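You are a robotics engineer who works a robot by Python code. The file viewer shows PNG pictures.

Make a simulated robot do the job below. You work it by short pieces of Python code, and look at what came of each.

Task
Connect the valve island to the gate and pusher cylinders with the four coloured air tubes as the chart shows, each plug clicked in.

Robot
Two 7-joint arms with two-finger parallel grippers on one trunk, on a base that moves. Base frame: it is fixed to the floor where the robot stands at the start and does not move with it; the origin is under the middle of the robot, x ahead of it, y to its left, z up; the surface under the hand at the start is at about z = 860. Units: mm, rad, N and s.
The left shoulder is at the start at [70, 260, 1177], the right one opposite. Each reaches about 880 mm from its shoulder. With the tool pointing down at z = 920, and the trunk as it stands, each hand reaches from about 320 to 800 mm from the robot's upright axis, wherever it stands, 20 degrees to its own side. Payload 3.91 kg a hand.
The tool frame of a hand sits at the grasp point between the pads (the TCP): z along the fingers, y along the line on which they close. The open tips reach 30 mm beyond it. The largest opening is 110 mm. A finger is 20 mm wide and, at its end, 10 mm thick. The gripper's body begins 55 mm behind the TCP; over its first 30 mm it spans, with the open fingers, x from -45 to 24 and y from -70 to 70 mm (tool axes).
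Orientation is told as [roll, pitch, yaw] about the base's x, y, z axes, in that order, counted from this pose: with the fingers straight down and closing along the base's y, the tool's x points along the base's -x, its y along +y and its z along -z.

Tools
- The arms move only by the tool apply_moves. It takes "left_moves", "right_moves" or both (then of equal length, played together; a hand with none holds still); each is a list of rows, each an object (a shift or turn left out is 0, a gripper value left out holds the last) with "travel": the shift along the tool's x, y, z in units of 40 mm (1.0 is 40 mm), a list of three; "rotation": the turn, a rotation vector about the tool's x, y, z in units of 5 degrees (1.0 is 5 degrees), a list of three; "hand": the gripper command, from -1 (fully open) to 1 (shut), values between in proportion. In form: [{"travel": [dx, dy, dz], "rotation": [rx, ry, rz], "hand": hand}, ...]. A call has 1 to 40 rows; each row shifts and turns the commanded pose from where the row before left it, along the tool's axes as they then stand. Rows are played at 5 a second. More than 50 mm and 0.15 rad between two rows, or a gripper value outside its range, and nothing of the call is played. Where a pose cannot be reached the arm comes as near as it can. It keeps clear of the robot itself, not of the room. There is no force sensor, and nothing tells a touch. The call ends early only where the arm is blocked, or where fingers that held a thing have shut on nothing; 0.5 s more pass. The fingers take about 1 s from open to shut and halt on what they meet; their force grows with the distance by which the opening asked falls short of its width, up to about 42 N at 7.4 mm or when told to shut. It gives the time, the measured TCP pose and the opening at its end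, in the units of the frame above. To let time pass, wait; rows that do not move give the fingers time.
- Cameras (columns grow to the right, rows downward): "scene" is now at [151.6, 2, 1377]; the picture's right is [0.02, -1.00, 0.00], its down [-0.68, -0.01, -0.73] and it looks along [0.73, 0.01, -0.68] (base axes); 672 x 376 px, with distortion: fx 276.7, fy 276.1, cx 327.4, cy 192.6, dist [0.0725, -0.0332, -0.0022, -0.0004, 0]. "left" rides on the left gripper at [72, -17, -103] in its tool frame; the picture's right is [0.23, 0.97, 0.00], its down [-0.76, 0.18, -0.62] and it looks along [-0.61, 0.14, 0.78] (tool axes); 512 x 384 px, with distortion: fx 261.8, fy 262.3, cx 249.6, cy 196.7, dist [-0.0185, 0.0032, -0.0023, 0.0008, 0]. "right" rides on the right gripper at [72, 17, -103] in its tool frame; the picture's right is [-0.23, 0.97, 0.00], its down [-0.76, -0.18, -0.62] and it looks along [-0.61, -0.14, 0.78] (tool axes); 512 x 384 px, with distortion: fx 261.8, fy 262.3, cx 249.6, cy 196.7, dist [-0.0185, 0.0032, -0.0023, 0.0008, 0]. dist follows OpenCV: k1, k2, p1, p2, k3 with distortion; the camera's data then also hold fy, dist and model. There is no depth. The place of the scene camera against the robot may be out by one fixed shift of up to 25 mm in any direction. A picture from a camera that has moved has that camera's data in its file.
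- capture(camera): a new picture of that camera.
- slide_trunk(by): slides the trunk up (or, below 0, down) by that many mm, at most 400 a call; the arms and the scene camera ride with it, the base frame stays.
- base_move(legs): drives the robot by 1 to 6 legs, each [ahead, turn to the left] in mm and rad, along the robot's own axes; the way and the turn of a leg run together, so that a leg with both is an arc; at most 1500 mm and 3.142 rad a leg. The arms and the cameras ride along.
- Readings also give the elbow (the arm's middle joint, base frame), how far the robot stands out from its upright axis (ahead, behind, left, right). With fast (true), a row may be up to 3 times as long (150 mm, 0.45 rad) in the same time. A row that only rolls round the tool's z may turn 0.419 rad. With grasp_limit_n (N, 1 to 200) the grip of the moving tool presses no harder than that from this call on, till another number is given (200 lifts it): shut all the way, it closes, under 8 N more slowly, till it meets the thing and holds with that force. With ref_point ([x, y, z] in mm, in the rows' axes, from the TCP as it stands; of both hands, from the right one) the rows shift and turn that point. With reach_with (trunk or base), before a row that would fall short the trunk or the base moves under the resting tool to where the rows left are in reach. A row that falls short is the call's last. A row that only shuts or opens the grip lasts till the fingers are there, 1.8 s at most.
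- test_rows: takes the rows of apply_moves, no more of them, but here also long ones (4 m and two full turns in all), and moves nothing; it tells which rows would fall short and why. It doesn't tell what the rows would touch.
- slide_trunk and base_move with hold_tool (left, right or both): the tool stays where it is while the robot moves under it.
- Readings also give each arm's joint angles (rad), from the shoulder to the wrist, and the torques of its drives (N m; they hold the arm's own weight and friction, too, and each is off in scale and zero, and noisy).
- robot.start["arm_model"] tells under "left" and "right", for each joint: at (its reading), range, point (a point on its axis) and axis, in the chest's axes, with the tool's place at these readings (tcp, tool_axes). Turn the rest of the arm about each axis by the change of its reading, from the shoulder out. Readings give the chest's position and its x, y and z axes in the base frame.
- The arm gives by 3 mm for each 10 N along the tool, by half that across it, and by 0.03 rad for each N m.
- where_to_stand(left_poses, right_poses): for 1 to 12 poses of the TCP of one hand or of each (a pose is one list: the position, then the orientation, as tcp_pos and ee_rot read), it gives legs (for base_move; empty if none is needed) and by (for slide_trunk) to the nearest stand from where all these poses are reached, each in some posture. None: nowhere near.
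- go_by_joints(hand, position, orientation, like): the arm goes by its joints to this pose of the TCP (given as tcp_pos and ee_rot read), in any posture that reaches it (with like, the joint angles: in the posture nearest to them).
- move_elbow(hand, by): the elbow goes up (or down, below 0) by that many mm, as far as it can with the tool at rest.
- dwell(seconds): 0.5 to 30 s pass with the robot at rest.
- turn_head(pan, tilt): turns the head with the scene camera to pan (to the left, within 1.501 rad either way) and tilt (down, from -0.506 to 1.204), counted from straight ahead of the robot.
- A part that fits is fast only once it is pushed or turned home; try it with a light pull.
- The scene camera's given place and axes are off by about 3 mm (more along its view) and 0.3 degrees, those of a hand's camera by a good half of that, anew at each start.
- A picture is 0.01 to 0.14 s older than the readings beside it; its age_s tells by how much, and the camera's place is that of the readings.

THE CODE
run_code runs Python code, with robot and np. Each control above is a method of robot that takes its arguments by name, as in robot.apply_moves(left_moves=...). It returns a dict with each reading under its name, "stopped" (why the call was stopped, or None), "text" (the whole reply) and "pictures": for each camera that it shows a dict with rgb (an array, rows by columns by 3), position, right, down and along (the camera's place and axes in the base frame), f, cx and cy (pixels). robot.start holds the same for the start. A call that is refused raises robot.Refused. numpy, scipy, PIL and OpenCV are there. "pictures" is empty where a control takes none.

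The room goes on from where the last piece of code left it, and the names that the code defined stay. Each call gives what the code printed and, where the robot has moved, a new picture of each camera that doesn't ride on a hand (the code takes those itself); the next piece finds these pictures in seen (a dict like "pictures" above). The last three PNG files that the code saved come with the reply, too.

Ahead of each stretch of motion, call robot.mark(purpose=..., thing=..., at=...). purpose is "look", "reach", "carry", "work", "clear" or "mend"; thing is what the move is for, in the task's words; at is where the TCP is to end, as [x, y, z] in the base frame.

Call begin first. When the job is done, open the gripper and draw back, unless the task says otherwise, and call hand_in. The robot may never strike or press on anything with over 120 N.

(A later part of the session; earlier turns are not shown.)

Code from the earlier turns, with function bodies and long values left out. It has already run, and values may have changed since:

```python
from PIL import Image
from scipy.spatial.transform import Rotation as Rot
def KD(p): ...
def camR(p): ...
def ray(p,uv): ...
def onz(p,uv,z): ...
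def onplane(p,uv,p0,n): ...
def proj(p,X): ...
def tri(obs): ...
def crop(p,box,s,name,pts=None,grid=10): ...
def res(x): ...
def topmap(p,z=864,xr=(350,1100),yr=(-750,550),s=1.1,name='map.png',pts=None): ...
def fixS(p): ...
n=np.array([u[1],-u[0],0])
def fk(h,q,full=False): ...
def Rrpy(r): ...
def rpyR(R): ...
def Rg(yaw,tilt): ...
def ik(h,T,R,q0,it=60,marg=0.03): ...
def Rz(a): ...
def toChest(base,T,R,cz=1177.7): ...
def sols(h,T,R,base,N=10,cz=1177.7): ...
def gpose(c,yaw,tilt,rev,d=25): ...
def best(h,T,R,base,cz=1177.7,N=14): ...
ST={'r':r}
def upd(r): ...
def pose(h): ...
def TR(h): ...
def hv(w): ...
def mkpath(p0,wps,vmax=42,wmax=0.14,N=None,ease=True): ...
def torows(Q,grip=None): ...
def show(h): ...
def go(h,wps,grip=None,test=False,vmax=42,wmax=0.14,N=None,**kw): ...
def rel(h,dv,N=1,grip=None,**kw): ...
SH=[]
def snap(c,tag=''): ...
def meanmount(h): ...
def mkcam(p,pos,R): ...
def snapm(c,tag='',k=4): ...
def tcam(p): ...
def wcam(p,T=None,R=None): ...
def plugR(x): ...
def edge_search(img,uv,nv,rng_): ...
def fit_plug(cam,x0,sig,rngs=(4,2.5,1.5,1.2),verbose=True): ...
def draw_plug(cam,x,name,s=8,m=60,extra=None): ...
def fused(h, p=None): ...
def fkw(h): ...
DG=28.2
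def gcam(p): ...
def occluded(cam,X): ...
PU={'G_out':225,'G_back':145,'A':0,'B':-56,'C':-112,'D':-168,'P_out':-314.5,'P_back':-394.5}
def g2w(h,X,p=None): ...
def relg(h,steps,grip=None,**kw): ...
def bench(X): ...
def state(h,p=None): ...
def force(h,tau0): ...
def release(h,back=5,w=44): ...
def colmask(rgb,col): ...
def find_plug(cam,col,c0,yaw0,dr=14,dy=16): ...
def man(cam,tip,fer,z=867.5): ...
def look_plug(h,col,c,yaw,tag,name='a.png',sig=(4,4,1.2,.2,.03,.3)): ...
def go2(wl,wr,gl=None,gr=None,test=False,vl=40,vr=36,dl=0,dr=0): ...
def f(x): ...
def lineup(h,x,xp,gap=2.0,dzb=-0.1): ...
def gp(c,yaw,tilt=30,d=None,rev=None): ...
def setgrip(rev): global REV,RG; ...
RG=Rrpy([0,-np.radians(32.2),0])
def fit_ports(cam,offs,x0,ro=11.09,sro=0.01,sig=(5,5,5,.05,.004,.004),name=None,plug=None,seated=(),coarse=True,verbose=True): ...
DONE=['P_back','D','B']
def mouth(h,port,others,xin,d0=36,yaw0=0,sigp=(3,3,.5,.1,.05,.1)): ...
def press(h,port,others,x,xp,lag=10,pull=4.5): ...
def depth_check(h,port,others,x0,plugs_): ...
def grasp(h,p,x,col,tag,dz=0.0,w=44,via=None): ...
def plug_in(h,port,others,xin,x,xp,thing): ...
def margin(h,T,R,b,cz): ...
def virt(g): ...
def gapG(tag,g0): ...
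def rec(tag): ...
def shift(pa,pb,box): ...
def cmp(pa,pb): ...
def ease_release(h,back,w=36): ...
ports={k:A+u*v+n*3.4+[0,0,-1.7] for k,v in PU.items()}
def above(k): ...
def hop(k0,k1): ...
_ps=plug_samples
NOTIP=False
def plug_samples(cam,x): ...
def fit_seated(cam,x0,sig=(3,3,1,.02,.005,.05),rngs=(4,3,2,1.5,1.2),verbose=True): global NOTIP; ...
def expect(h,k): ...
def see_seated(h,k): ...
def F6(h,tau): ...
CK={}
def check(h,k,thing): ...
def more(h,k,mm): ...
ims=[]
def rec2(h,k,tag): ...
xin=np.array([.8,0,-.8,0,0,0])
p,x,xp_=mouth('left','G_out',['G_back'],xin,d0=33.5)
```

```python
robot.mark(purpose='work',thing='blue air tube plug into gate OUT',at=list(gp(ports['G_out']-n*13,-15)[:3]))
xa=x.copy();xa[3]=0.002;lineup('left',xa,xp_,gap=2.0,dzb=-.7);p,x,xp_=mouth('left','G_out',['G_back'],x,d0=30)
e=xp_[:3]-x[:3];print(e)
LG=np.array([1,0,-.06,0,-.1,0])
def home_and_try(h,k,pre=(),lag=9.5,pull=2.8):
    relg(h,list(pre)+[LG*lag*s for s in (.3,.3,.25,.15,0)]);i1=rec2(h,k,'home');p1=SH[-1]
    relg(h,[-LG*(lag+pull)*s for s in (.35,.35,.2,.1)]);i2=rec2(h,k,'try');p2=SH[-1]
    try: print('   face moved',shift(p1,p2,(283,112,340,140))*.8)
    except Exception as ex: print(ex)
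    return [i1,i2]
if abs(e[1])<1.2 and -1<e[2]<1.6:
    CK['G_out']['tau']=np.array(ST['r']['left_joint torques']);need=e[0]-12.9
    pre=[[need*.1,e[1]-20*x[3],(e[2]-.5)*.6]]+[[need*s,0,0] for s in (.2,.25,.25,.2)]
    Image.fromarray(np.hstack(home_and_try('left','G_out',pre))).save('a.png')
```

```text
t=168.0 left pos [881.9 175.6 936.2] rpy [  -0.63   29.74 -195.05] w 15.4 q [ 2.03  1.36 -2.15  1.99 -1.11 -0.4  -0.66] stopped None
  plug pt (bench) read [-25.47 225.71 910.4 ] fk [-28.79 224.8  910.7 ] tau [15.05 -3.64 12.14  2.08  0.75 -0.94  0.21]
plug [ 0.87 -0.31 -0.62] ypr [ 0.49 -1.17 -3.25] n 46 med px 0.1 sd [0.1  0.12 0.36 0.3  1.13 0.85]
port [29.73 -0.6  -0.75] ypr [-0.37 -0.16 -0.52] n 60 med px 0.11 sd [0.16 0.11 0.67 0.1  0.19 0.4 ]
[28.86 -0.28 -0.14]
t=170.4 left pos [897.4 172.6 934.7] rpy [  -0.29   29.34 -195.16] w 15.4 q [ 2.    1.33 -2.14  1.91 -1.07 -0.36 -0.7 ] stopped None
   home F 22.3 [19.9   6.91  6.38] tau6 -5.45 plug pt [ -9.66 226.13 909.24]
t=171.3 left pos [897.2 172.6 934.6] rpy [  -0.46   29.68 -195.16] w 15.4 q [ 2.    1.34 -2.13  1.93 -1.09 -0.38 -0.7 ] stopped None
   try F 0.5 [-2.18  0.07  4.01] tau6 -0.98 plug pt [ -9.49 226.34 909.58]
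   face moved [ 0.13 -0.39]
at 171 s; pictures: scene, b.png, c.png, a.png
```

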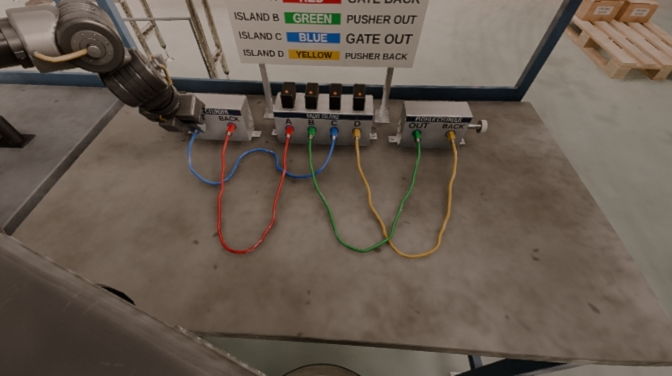

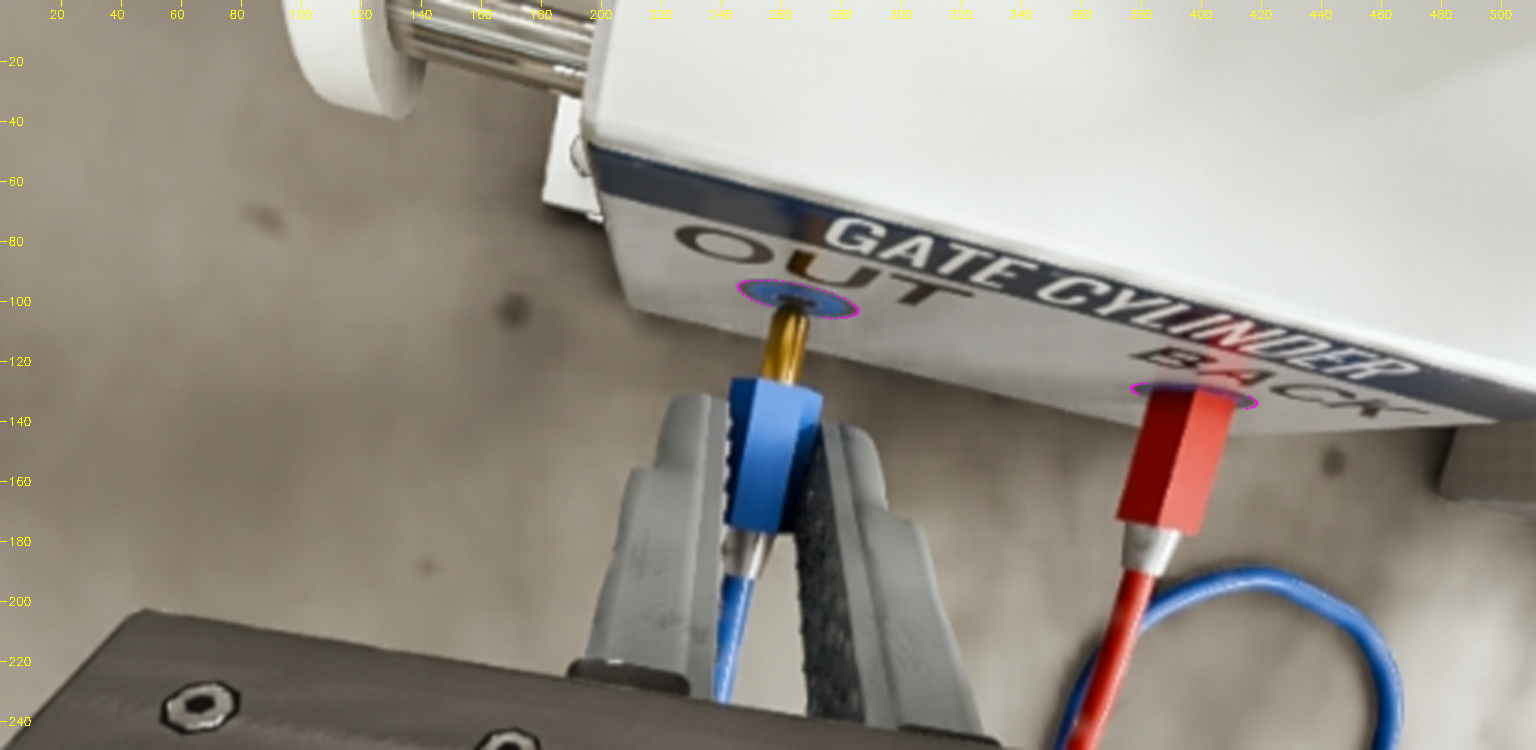

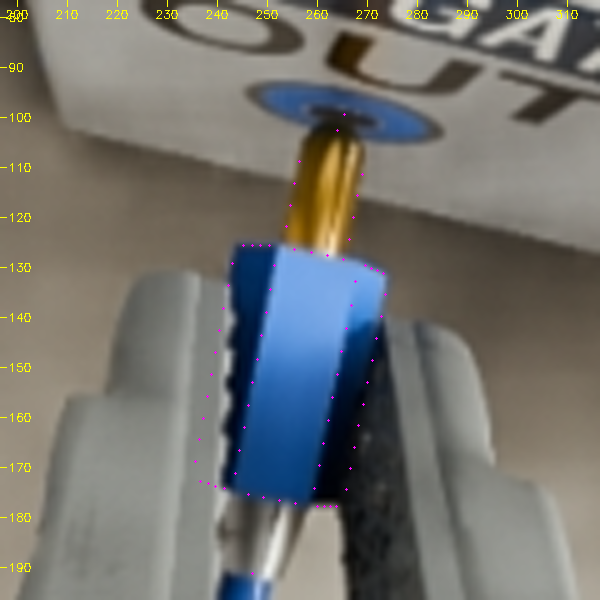

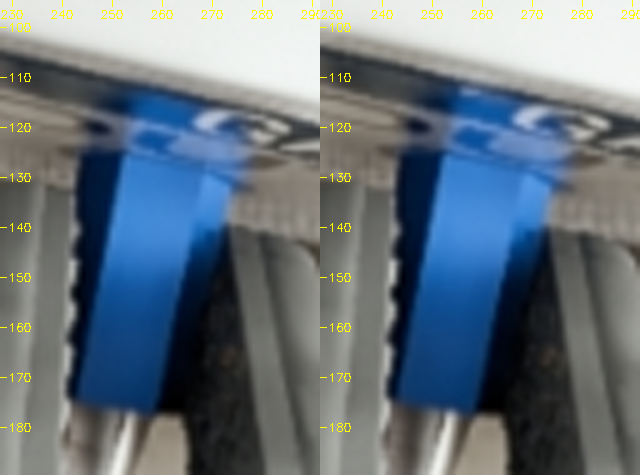

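```python
p1=SH[-1];relg('left',[-LG*1.3,-LG*1.3,[0,0,0]]);im=rec2('left','G_out','try');print('   face moved',shift(p1,SH[-1],(283,112,340,140))*.8);Image.fromarray(im).save('a.png')
def gaps(p,port,rings,seated,meas,d0,held):
    cam=gcam(p);x2=fit_ports(cam,[PU[k]-PU[port] for k in rings],[d0,0,0,0,0,0],plug=held,seated=[PU[k]-PU[port] for k in seated],verbose=False)
    for k in meas:
        xy=fit_seated(cam,np.r_[x2[:3]+plugR(x2)@[-13.2,PU[k]-PU[port],0],x2[3:]],sig=(3,1,.1,.02,.003,.05),rngs=(2,1.5,1.2),verbose=False)
        v=plugR(x2).T@(xy[:3]-x2[:3]);print(p['tag'],k,'gap',round(-v[0]-13,2),'yaw',round(np.degrees(xy[3]-x2[3]),1))
z6=np.zeros(6)
f=lambda t:[s for s in SH if s['tag']==t]
gaps(f('mouth_A')[0],'A',['A','B','C'],['B','C'],['B','C'],36,z6)
gaps(f('mouth_B')[0],'B',['A','B','C','D'],['D'],['D'],36,z6)
gaps(f('mouth_P_out')[0],'P_out',['P_out','P_back'],['P_back'],['P_back'],38,z6)
gaps(f('mouth_G_back')[0],'G_back',['G_back','G_out','A'],['G_out','A'],['G_out','A'],36,z6)
gaps(f('mouth_G_back')[2],'G_back',['G_back','G_out','A'],['G_out','A'],['G_out','A'],36,z6)
gaps(f('mouth_G_out')[-2],'G_out',['G_back','G_out'],['G_back'],['G_back'],32,z6)
gaps(f('mouth_G_out')[-1],'G_out',['G_back','G_out'],['G_back'],['G_back'],30,z6)
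```

```text
t=172.0 left pos [896.7 169.8 933. ] rpy [  -0.34   29.68 -195.05] w 15.4 q [ 2.    1.35 -2.13  1.94 -1.09 -0.38 -0.69] stopped None
   try F -7.6 [-9.97 -0.35  3.48] tau6 0.36 plug pt [-10.52 224.06 909.22]
   face moved [ 0.38 -1.19]
mouth_A B gap 0.54 yaw -0.7
mouth_A C gap 1.0 yaw -0.4
mouth_B D gap 0.48 yaw -0.1
mouth_P_out P_back gap 0.61 yaw -0.1
mouth_G_back G_out gap 0.41 yaw 0.2
mouth_G_back A gap -0.79 yaw -0.2
mouth_G_back G_out gap 0.37 yaw -0.1
mouth_G_back A gap -0.87 yaw -0.1
mouth_G_out G_back gap -0.89 yaw -0.5
mouth_G_out G_back gap -0.83 yaw -0.5
at 172 s; pictures: scene, a.png
```

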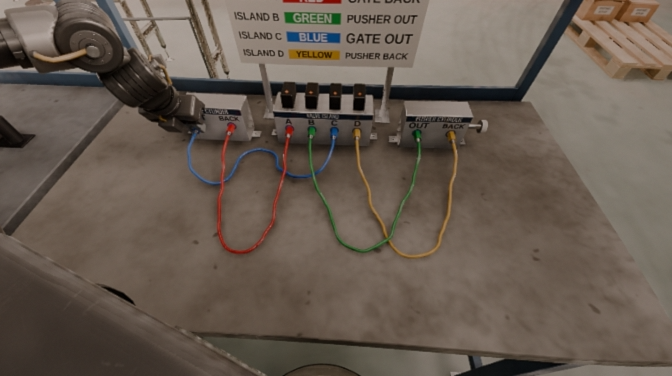

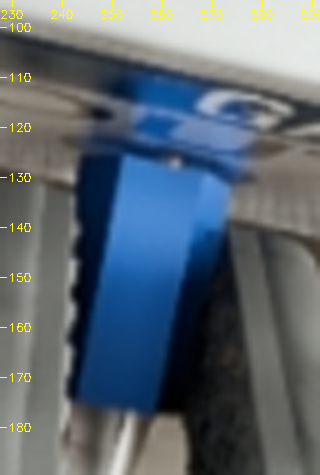

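```python
pa=SH[-1];robot.mark(purpose='clear',thing='blue air tube plug in gate OUT',at=list(pose('left')[:3]))
ease_release('left',3.5);pb=snapm('left','rel_Gout2');state('left',pb)
prev=f('see_G_out')[-1]
Image.fromarray(np.hstack([crop(q,(228,105,292,185),8,None) for q in (pa,pb,prev)])).save('a.png')
```

```text
t=173.1 left pos [893.4 172.8 933.9] rpy [  -0.34   29.62 -194.87] w 36.5 q [ 2.    1.34 -2.13  1.94 -1.09 -0.38 -0.69] stopped None
  plug pt (bench) read [-13.55 225.42 910.07] fk [-15.71 223.98 910.56] tau [15.5  -3.47 11.99  1.47  0.75 -0.78  0.23]
at 173 s; pictures: scene, a.png
```

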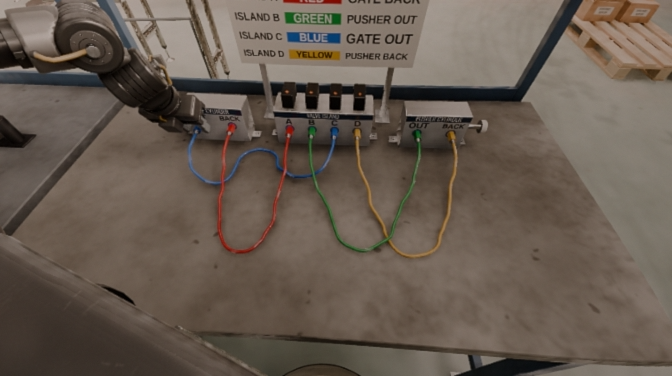

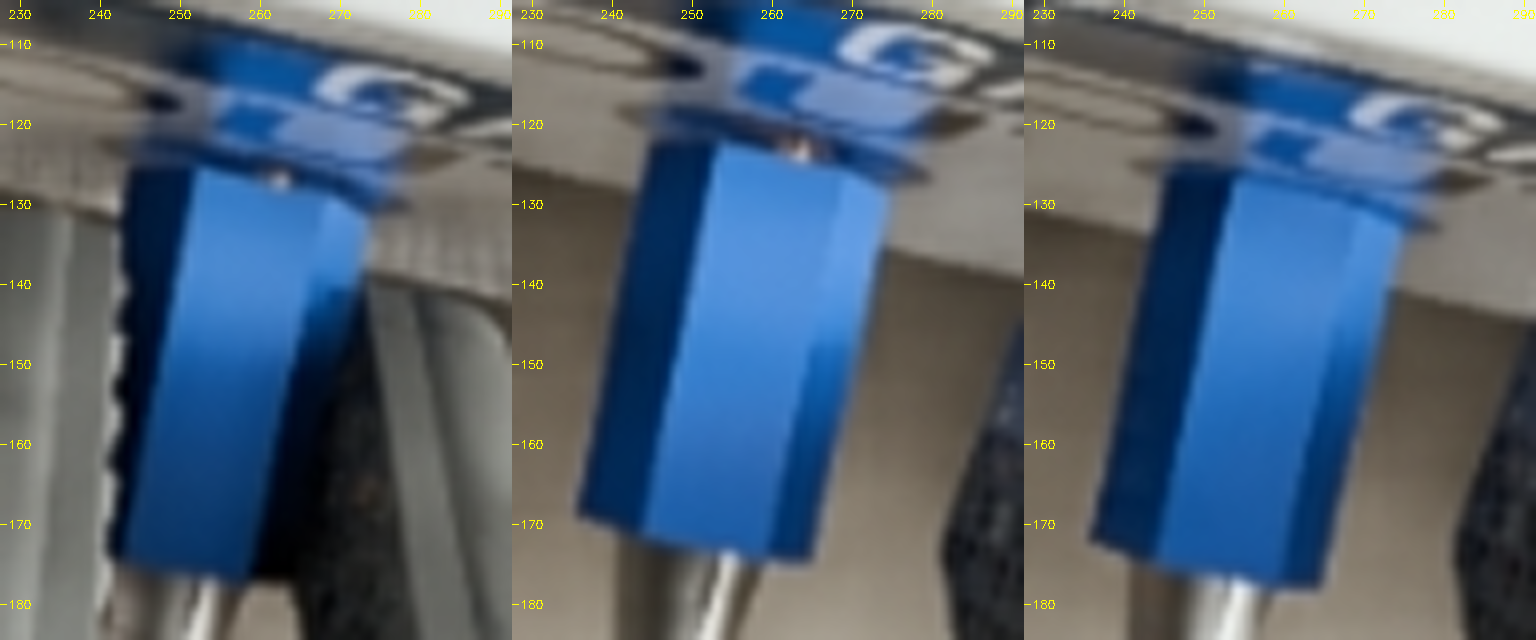

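```python
h='left'
p,xg,x0=see_seated(h,'G_out');print(xg)
crop(p,(180,60,340,220),6,'a.png')
Image.fromarray(p['rgb']).save('b.png')
```

```text
plug [ 2.55 -0.36 -1.15] ypr [-0.15 -0.54 -2.24] n 63 med px 0.13 sd [0.05 0.07 0.34 0.24 0.32 0.46]
   expected [ 3.75 -0.46 -0.73] [-0.14 -0.39]
[ 2.55 -0.36 -0.94 -0.   -0.01 -0.04]
at 173 s; pictures: a.png, b.png
```

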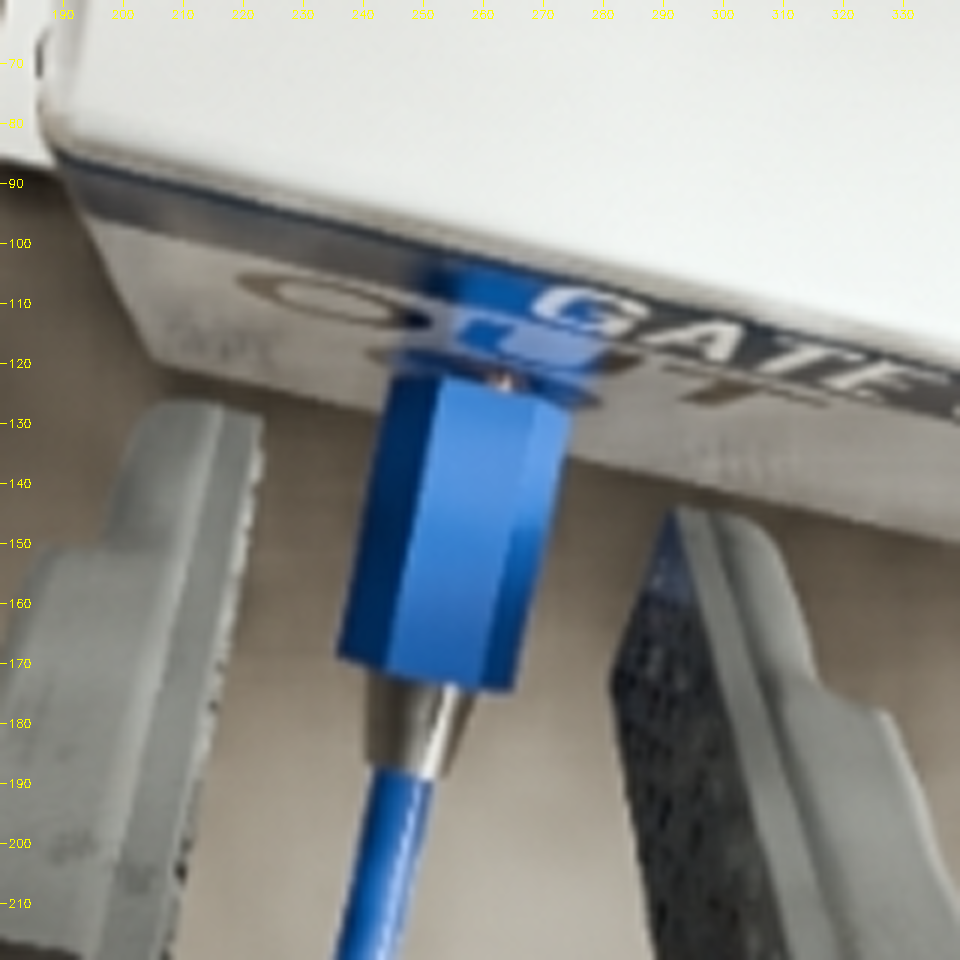

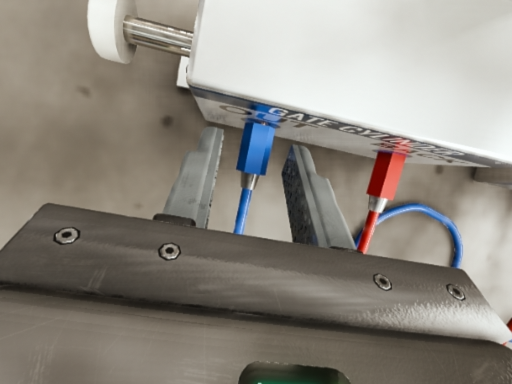

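```python
k='G_out'
robot.mark(purpose='mend',thing='blue tube plug in gate OUT',at=list(pose(h)[:3]+n*3))
tau=np.array(ST['r'][h+'_joint torques'])
d=np.array([1.2,-.4,0])
upd(robot.apply_moves(left_moves=[{'travel':[float(v) for v in RG.T@d/40]},{'hand':1.0}]));show(h)
print('F after grip',force(h,tau));CK[k]=dict(tau=(tau+np.array(ST['r'][h+'_joint torques']))/2)
i0=rec2(h,k,'grip');pg=SH[-1]
robot.mark(purpose='work',thing='blue tube plug in gate OUT',at=list(pose(h)[:3]+n*1.5))
relg(h,[LG*13*s for s in (.3,.3,.25,.15,0)]);i1=rec2(h,k,'home');ph=SH[-1]
print('face moved',shift(pg,ph,(283,112,340,140))*.8)
Image.fromarray(np.hstack([i0,i1])).save('a.png')
```

```text
t=174.0 left pos [895.8 171.2 935.4] rpy [  -0.34   29.62 -194.87] w 15.3 q [ 2.    1.34 -2.13  1.93 -1.09 -0.37 -0.69] stopped None
F after grip [-0.7   0.25  1.09]
   grip F -0.0 [-0.35  0.13  0.55] tau6 -0.88 plug pt [-10.76 225.01 910.31]
t=175.1 left pos [897.3 171.5 933.9] rpy [  -0.52   29.74 -195.45] w 15.3 q [ 1.98  1.33 -2.13  1.91 -1.07 -0.37 -0.71] stopped None
   home F 23.6 [23.21  6.3   3.14] tau6 -5.43 plug pt [ -9.13 224.91 909.86]
face moved [-0.42  1.49]
at 175 s; pictures: scene, a.png
```

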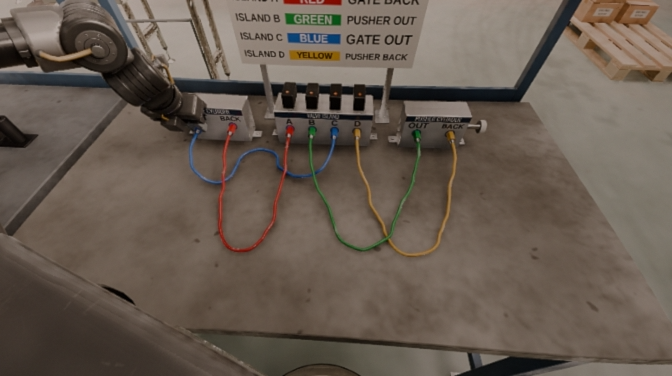

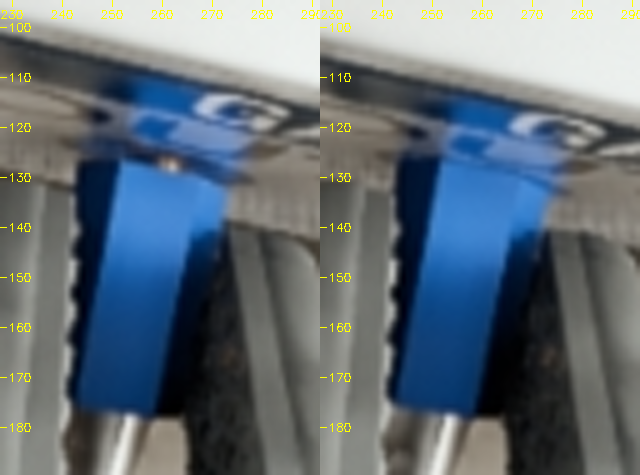

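```python
relg(h,[-LG*12.6*s for s in (.35,.35,.2,.1,0)]);i2=rec2(h,k,'try');pt=SH[-1]
print('face moved',shift(ph,pt,(283,112,340,140))*.8)
Image.fromarray(np.hstack([i0,i1,i2])).save('a.png')
```

```text
t=176.2 left pos [897.  171.5 933.6] rpy [  -0.06   30.25 -194.82] w 15.3 q [ 1.99  1.35 -2.12  1.93 -1.08 -0.38 -0.7 ] stopped None
   try F -4.3 [-4.65 -1.2   0.03] tau6 -0.02 plug pt [ -9.45 225.52 909.13]
face moved [ 0.3  -0.38]
at 176 s; pictures: scene, a.png
```

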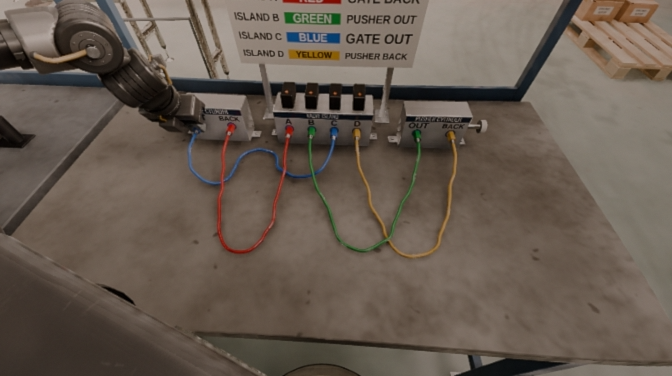

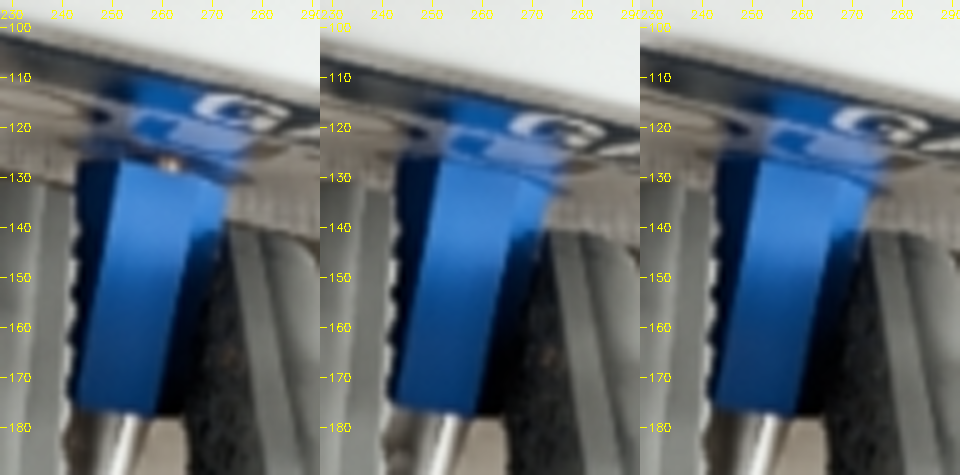

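```python
robot.mark(purpose='clear',thing='blue tube plug in gate OUT',at=list(pose(h)[:3]))
ease_release(h,3.0,36)
p,xg,x0=see_seated(h,'G_out');print(xg, 'gap est',x0[0]-xg[0])
PREL={'G_out':p}
crop(p,(200,80,430,220),5,'a.png')
print([(i,q['tag']) for i,q in enumerate(SH) if q['cam']!='scene'][-120:])
```

```text
t=177.3 left pos [898.3 170.4 934. ] rpy [  -0.06   30.14 -194.82] w 36.3 q [ 1.98  1.34 -2.12  1.92 -1.08 -0.38 -0.7 ] stopped None
plug [-1.07 -0.1  -1.67] ypr [-0.09 -0.1  -2.03] n 61 med px 0.11 sd [0.05 0.06 0.36 0.23 0.31 0.45]
   expected [-1.39 -0.89 -0.65] [-0.15  0.04]
[-1.07 -0.1  -1.16 -0.   -0.   -0.04] gap est -0.31232672645377857
[(0, 'way1'), (2, 'way2'), (3, 'way2'), (5, 'pre_yfar'), (7, 'at_yfar'), (8, 'grip_yfar'), (9, 'pre_Pback'), (11, 'mouth_Pback'), (12, 'half_Pback'), (13, 'half2_Pback'), (14, 'home_Pback'), (15, 'home2_Pback'), (16, 'pull_Pback'), (17, 'rel_Pback'), (19, 'pre_ynear'), (20, 'at_ynear'), (21, 'grip_ynear'), (22, 'mouth_D'), (23, 'mouth_D'), (24, 'mouth_D'), (25, 'home_D'), (26, 'pull_D'), (28, 'pre_gfar'), (29, 'pre_gfar'), (30, 'at_gfar'), (31, 'grip_gfar'), (33, 'mouth_B'), (35, 'mouth_B'), (36, 'home_B'), (37, 'pull_B'), (39, 'pre_br'), (40, 'at_br'), (41, 'grip_br'), (42, 'pre_C'), (44, 'mouth_C'), (45, 'mouth_C'), (46, 'home_C'), (47, 'pull_C'), (48, 'rel_C'), (50, 'pre_bl'), (51, 'at_bl'), (52, 'grip_bl'), (53, 'mouth_G_out'), (54, 'mouth_G_out'), (55, 'home_G_out'), (56, 'pull_G_out'), (57, 'pull2'), (58, 'rel_G_out'), (60, 'pre_gnear'), (61, 'at_gnear'), (62, 'grip_gnear'), (63, 'mouth_P_out'), (64, 'mouth_P_out'), (65, 'home_P_out'), (66, 'pull_P_out'), (68, 'pre_rfar'), (69, 'at_rfar'), (70, 'grip_rfar'), (71, 'mouth_A'), (72, 'mouth_A'), (73, 'home_A'), (74, 'pull_A'), (76, 'pre_rnear'), (77, 'near_rnear'),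 (78, 'at_rnear'), (79, 'grip_rnear'), (80, 'mid'), (82, 'mouth_G_back'), (83, 'mouth_G_back'), (84, 'home_G_back'), (85, 'pull_G_back'), (86, 'pull2'), (87, 'slid'), (88, 'push22'), (89, 'push40'), (90, 'pull3.5'), (91, 'pull7.3'), (92, 'held'), (93, 'out'), (94, 'out'), (95, 'out'), (96, 'out'), (97, 'out'), (98, 'mouth_G_back'), (99, 'mouth_G_back'), (100, 'in'), (101, 'in'), (102, 'in'), (103, 'in'), (104, 'in'), (105, 'in'), (106, 'home'), (107, 'pull'), (108, 'held'), (109, 'pull13'), (110, 'held13'), (111, 'rel_Gback'), (112, 'above_G_out'), (113, 'see_G_out'), (114, 'see_G_out'), (115, 'regrip_G_out'), (116, 'chk_G_out'), (117, 'chk2_G_out'), (118, 'chk3_G_out'), (119, 'rest'), (120, 'out'), (121, 'out'), (122, 'clear'), (123, 'mouth_G_out'), (124, 'mouth_G_out'), (125, 'home'), (126, 'try'), (127, 'try'), (128, 'rel_Gout2'), (129, 'see_G_out'), (130, 'grip'), (131, 'home'), (132, 'try'), (133, 'see_G_out')]
at 177 s; pictures: scene, a.png
```

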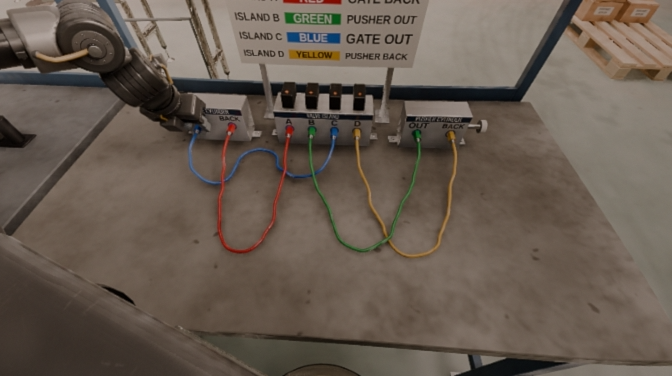

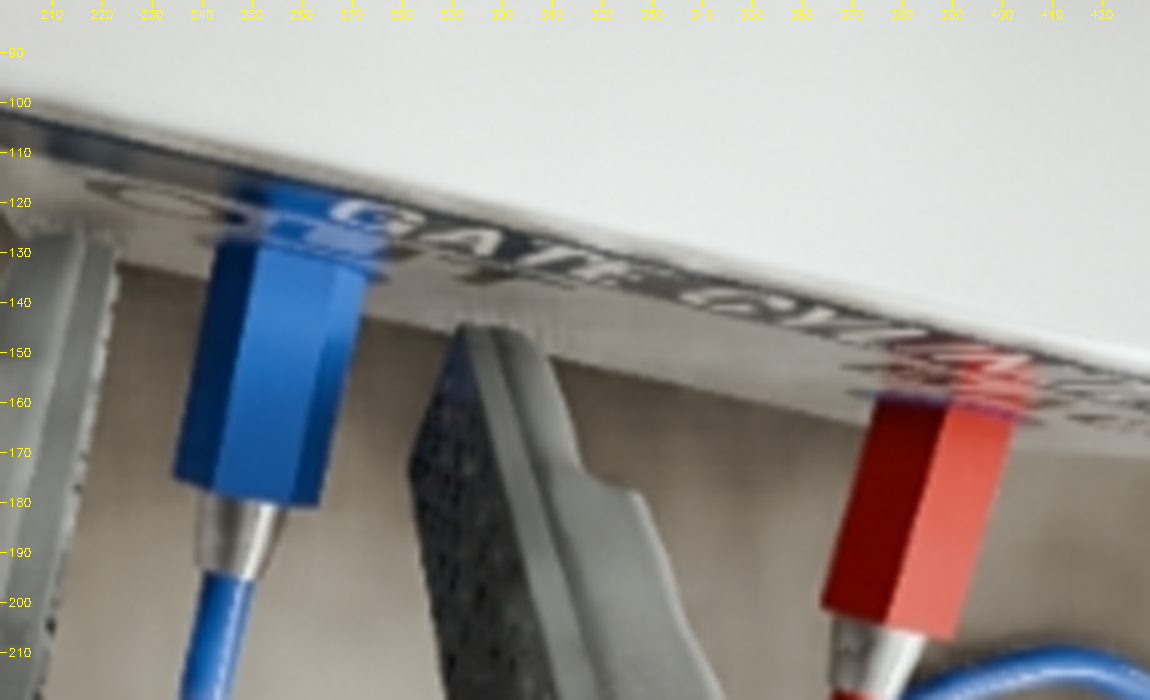

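```python
if 'G_out' not in DONE: DONE.append('G_out')
print(DG,RG)
a,b=ports['G_out'],ports['A']
W=[gp(a-n*21+(b-a)*.03+[0,0,22],-375),gp(a+(b-a)*.35-n*25+[0,0,36],-375),gp(a+(b-a)*.8-n*24+[0,0,32],-375),above('A')]
Q=mkpath(pose(h),W,24,.14)
for q in Q:
    R=Rot.from_euler('xyz',q[3:]).as_matrix()@np.diag([-1,1,-1])
    print(np.round(bench(q[:3]+R[:,2]*DG),1))
go(h,W,grip=36,vmax=24,test=True)
```

```text
28.2 [[ 0.87 -0.    0.5 ]
 [-0.   -1.   -0.  ]
 [ 0.5   0.   -0.87]]
[ -7.9 225.  909.6]
[-12.2 223.  920. ]
[-20.6 210.8 935.7]
[-22.2 188.9 941.4]
[-21.8 166.4 944.3]
[-21.7 143.6 945.3]
[-22.  120.9 945. ]
[-22.1  98.1 944.4]
[-21.9  75.4 943.3]
[-21.   52.7 941.9]
[-19.6  30.2 938.9]
[-17.5   8.6 932.3]
[-16.6   0.  929.3]
12 rows: every row is in reach
at 177 s; pictures: scene
```

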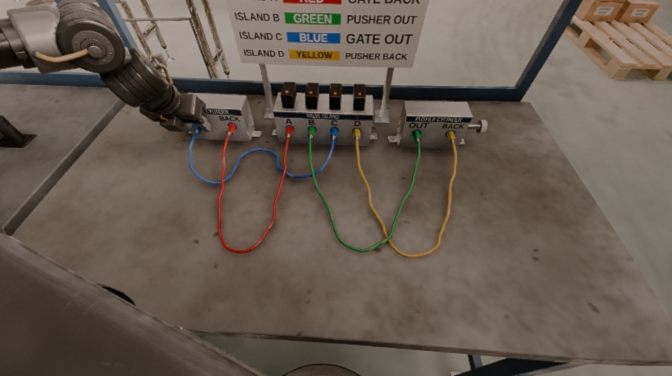

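```python
W=[gp(a-n*20+(b-a)*.012+[0,0,22],-375),gp(a+(b-a)*.3-n*25+[0,0,37],-375),gp(a+(b-a)*.8-n*24+[0,0,33],-375),gp(b-n*21+[0,0,23],-375)]
Q=mkpath(pose(h),W,24,.14)
for q in Q[:4]:
    R=Rot.from_euler('xyz',q[3:]).as_matrix()@np.diag([-1,1,-1]);print(np.round(bench(q[:3]+R[:,2]*DG),1))
robot.mark(purpose='mend',thing='red tube plug in island A',at=[float(v) for v in W[-1][:3]])
go(h,W,grip=36,vmax=24)
p,xg,x0=see_seated(h,'A');print(xg,'gap est',x0[0]-xg[0])
crop(p,(200,80,430,220),5,'a.png');Image.fromarray(p['rgb']).save('b.png')
```

```text
[ -7.9 225.  909.6]
[-11.6 223.9 920.5]
[-20.4 214.4 937.3]
[-21.7 192.2 943.1]
t=180.2 left pos [832.2 -46.1 956.4] rpy [  -0.11   29.97 -194.7 ] w 36.3 q [ 1.91  0.72 -2.04  1.97 -1.26 -0.38  0.01] stopped None
plug [  6.14   0.19 -25.15] ypr [ 0.23 -0.19  0.04] n 64 med px 0.13 sd [0.06 0.07 0.47 0.27 0.31 0.53]
   expected [  6.5    1.38 -22.87] [-0.27 -0.07]
[  6.14   0.19 -24.01   0.    -0.     0.  ] gap est 0.36195795871172365
at 180 s; pictures: scene, a.png, b.png
```

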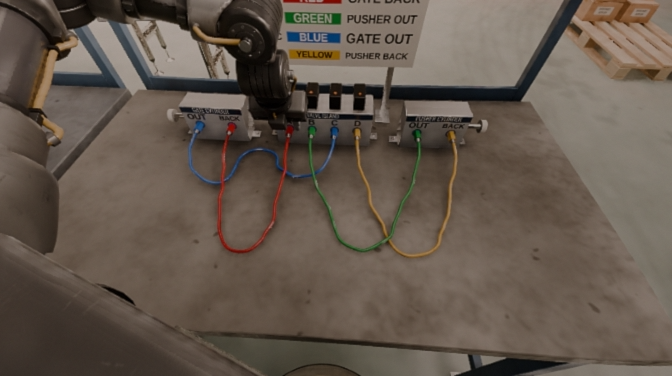

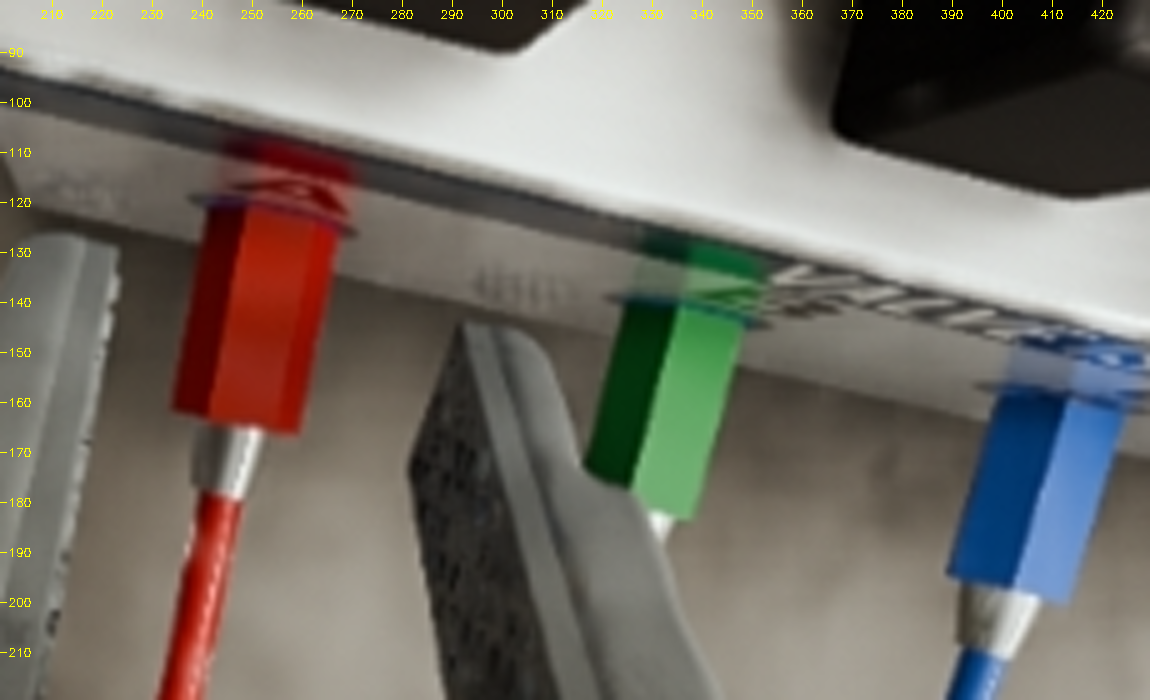

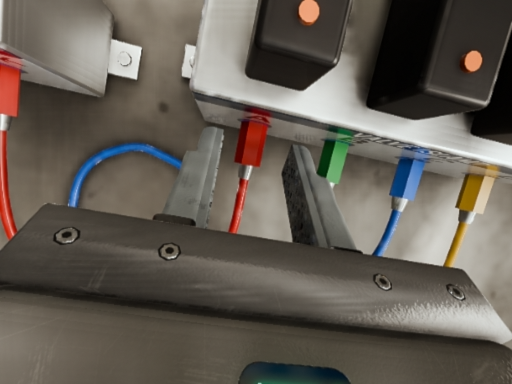

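```python
p=snapm(h,'island',k=12)
ims=[]
for k_,box in (('A',(228,100,278,175)),('B',(310,120,360,195)),('C',(385,135,435,210)),('D',(452,150,502,225))):
    x0=expect(h,k_);xg=fit_seated(gcam(p),x0+[0,-1.2,-1,0,0,0],sig=(3,3,.3,.02,.005,.3));print(k_,'expected',x0[:3],'diff',xg[:3]-x0[:3])
    ims.append(crop(p,box,8,None))
Image.fromarray(np.hstack(ims)).save('a.png')
# compare with the pictures at home / under pull
tags=['home_A','pull_A','home_B','pull_B','home_C','pull_C','home_D','pull_D']
L=[[q for q in SH if q['tag']==t][-1] for t in tags]
print([q['cam'] for q in L])
Image.fromarray(np.vstack([np.hstack([crop(q,(230,105,290,150) if q['cam']=='left' else (210,105,270,150),7,None) for q in L[i::2]]) for i in (0,1)])).save('b.png')
```

```text
plug [  6.1    0.24 -24.65] ypr [ 0.22 -0.16  0.08] n 64 med px 0.14 sd [0.06 0.08 0.45 0.28 0.3  0.56]
A expected [  6.49   1.38 -22.87] diff [-0.39 -1.14 -1.78]
plug [  5.61 -55.83 -23.86] ypr [-1.65 -0.11  0.14] n 30 med px 0.14 sd [0.14 0.15 0.31 0.51 0.29 0.51]
B expected [  6.14 -54.62 -22.77] diff [-0.53 -1.21 -1.08]
plug [   4.49 -112.51  -23.21] ypr [-1.06 -0.11 -1.86] n 43 med px 0.08 sd [0.08 0.4  0.52 0.41 0.29 0.46]
C expected [   5.78 -110.62  -22.68] diff [-1.29 -1.89 -0.53]
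plug [   4.74 -169.35  -22.99] ypr [-0.42 -0.24 -1.59] n 63 med px 0.11 sd [0.08 0.55 0.5  0.47 0.33 0.42]
D expected [   5.43 -166.62  -22.58] diff [-0.69 -2.73 -0.41]
['left', 'left', 'left', 'left', 'left', 'left', 'right', 'right']
at 180 s; pictures: a.png, b.png
```

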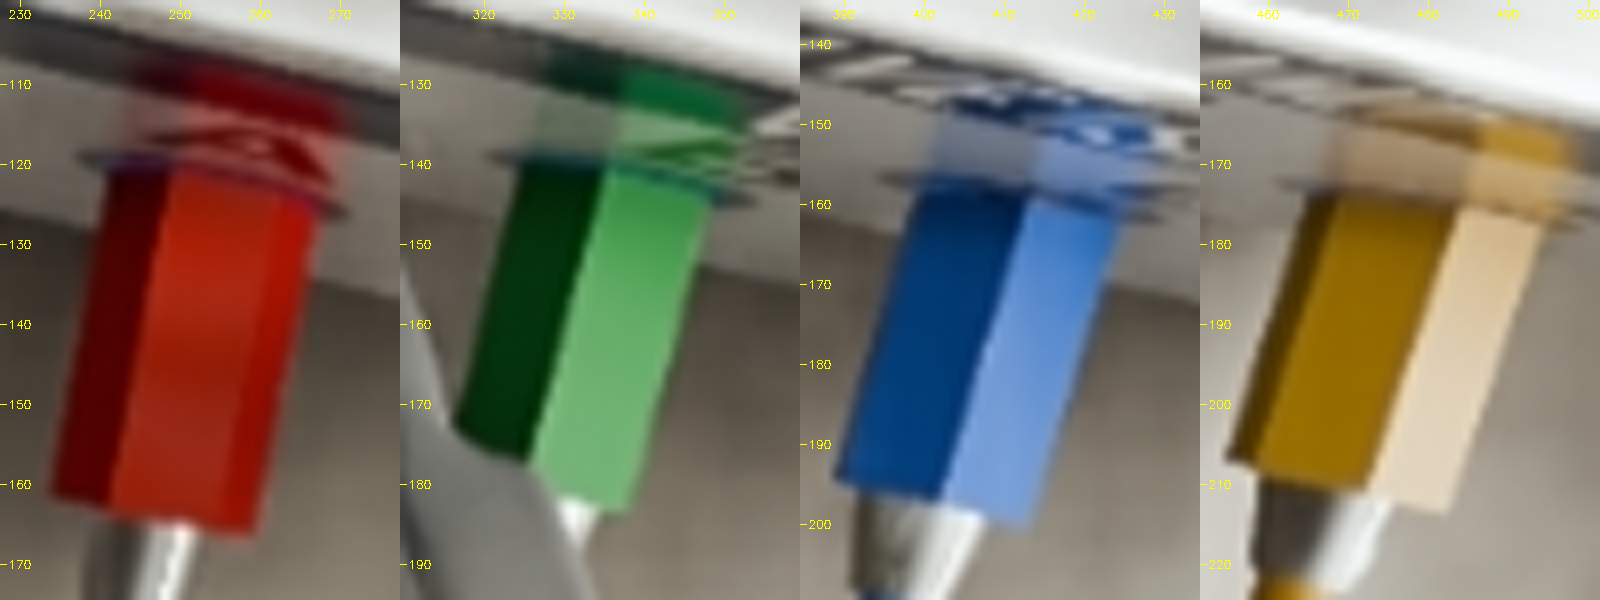

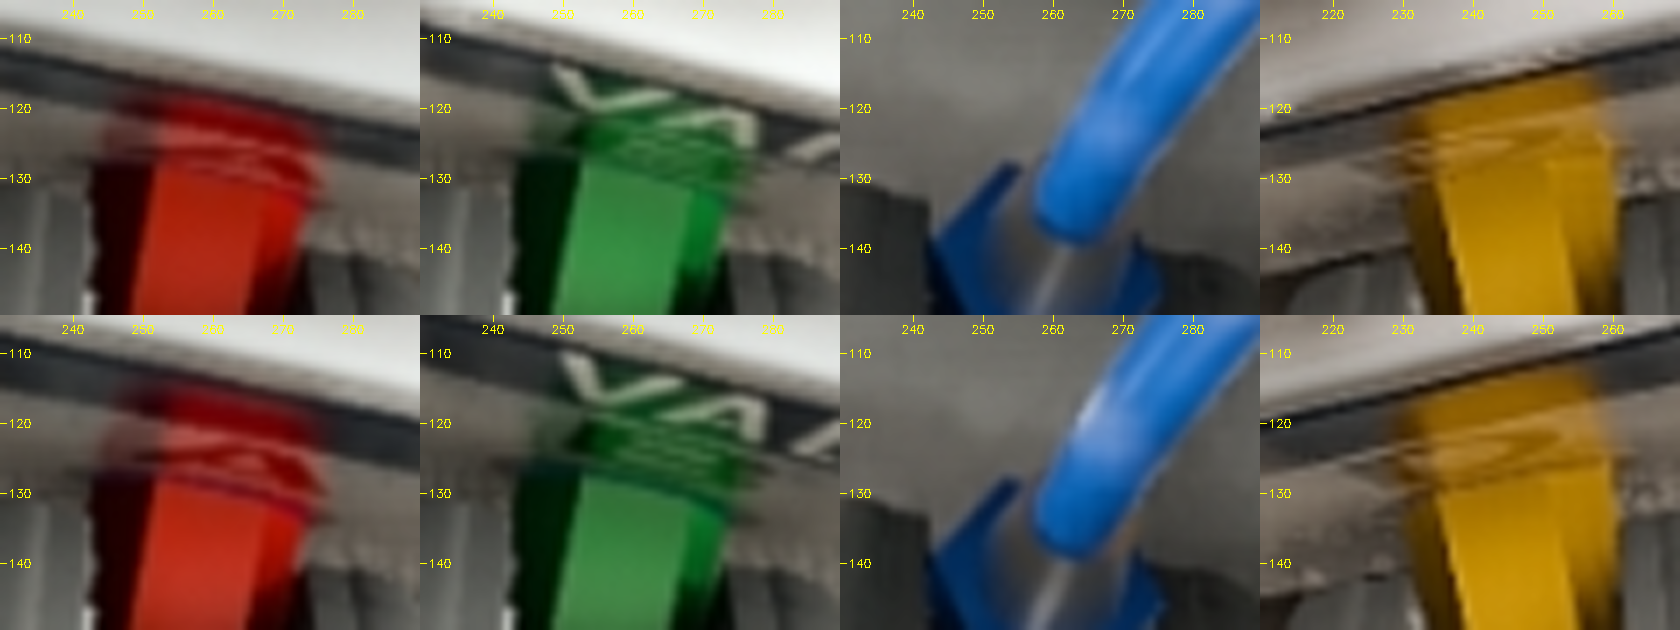

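```python
def down_to(h,k):
    p,xg,x0=see_seated(h,k);d=xg[:3]-[2.0,0,0];d[2]=x0[2]-.2
    relg(h,[d*[.4,.7,.35],d*[.4,.3,.45],d*[.2,0,.2]])
    p,xg,x0=see_seated(h,k);return p,xg,x0
def reseat(h,k,thing,xg,lag=12.3):
    d=xg[:3]-[1.6,0,0]
    if np.abs(d).max()>3.5: print('off',d);return False
    d[np.abs(d)<[2.,.6,2.]]=0;tau=np.array(ST['r'][h+'_joint torques'])
    rows=([{'travel':[float(v) for v in RG.T@d/40]}] if d.any() else [])+[{'hand':1.0}]
    upd(robot.apply_moves(**{h+'_moves':rows}));show(h)
    print('F after grip',force(h,tau));CK[k]=dict(tau=(tau+np.array(ST['r'][h+'_joint torques']))/2)
    i0=rec2(h,k,'grip');pg=SH[-1]
    robot.mark(purpose='work',thing=thing,at=[float(v) for v in pose(h)[:3]+n*1])
    relg(h,[LG*lag*s for s in (.3,.3,.25,.15,0)]);i1=rec2(h,k,'home');ph=SH[-1]
    try: print('face moved',shift(pg,ph,(283,112,340,140))*.8)
    except Exception as ex: print(ex)
    CK[k].update(ims=[i0,i1],pg=pg,ph=ph,Fh=F6(h,CK[k]['tau']))
    Image.fromarray(np.hstack([i0,i1])).save('a.png');return True
k='A';thing='red tube plug in island A'
robot.mark(purpose='mend',thing=thing,at=[float(v) for v in gp(ports[k]-n*15,-375)[:3]])
p,xg,x0=down_to(h,k);print(xg,x0)
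reseat(h,k,thing,xg)
```

```text
plug [  6.13   0.18 -25.15] ypr [ 0.25 -0.18  0.03] n 64 med px 0.14 sd [0.06 0.08 0.46 0.27 0.3  0.53]
   expected [  6.49   1.37 -22.87] [-0.27 -0.07]
t=181.3 left pos [835.8 -45.2 932.7] rpy [  -0.11   29.97 -194.7 ] w 36.3 q [ 1.86  0.73 -2.05  1.94 -1.22 -0.43 -0.03] stopped None
plug [ 2.85 -0.77  4.14] ypr [ 0.17 -0.2   1.19] n 64 med px 0.32 sd [0.06 0.11 0.46 0.32 0.36 0.6 ]
   expected [ 2.56 -0.21  1.27] [-0.22 -0.01]
[ 2.85 -0.77  2.71  0.   -0.    0.02] [ 2.56 -0.21  1.27 -0.   -0.    0.  ]
t=182.2 left pos [834.1 -46.  934. ] rpy [  -0.11   29.97 -194.7 ] w 15.6 q [ 1.86  0.73 -2.05  1.94 -1.22 -0.42 -0.02] stopped None
F after grip [ 0.35  0.28 -0.33]
   grip F 0.1 [ 0.17  0.14 -0.16] tau6 -1.07 plug pt [-12.83  -0.08 910.33]
t=183.3 left pos [834.6 -46.5 934.5] rpy [  -0.4    29.45 -195.56] w 15.6 q [ 1.86  0.73 -2.05  1.92 -1.21 -0.41 -0.06] stopped None
   home F 34.6 [31.12  1.98  5.58] tau6 -7.9 plug pt [-13.5   -0.76 910.51]
face moved [-1.87  0.33]
at 183 s; pictures: scene, a.png
```

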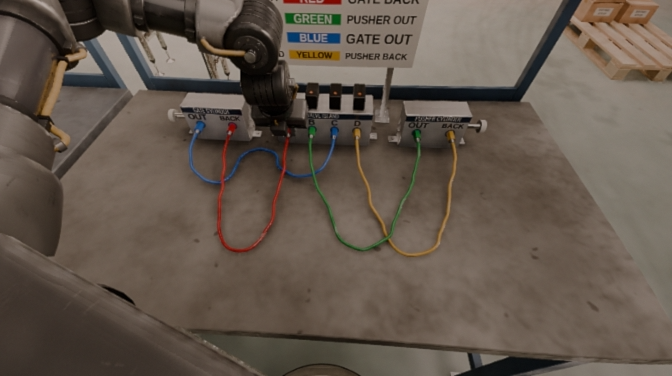

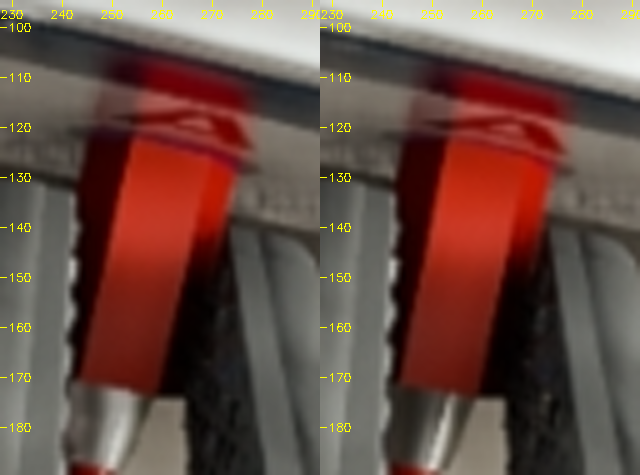

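```python
def try_light(h,k,back):
    relg(h,[-LG*back*s for s in (.35,.35,.2,.1,0)]);i2=rec2(h,k,'try');pt=SH[-1]
    try: print('face moved',shift(CK[k]['ph'],pt,(283,112,340,140))*.8)
    except Exception as ex: print(ex)
    Image.fromarray(np.hstack([crop(q,(232,100,288,145),9,None) for q in (CK[k]['pg'],CK[k]['ph'],pt)])).save('a.png');CK[k]['pt']=pt
try_light(h,'A',12.8)
```

```text
t=184.6 left pos [836.  -46.4 936. ] rpy [  -0.23   29.91 -194.99] w 15.6 q [ 1.86  0.73 -2.04  1.94 -1.23 -0.42 -0.03] stopped None
   try F -0.2 [-1.22 -0.19  1.63] tau6 -1.06 plug pt [-12.19  -0.24 911.25]
face moved [ 0.35 -0.23]
at 185 s; pictures: scene, a.png
```

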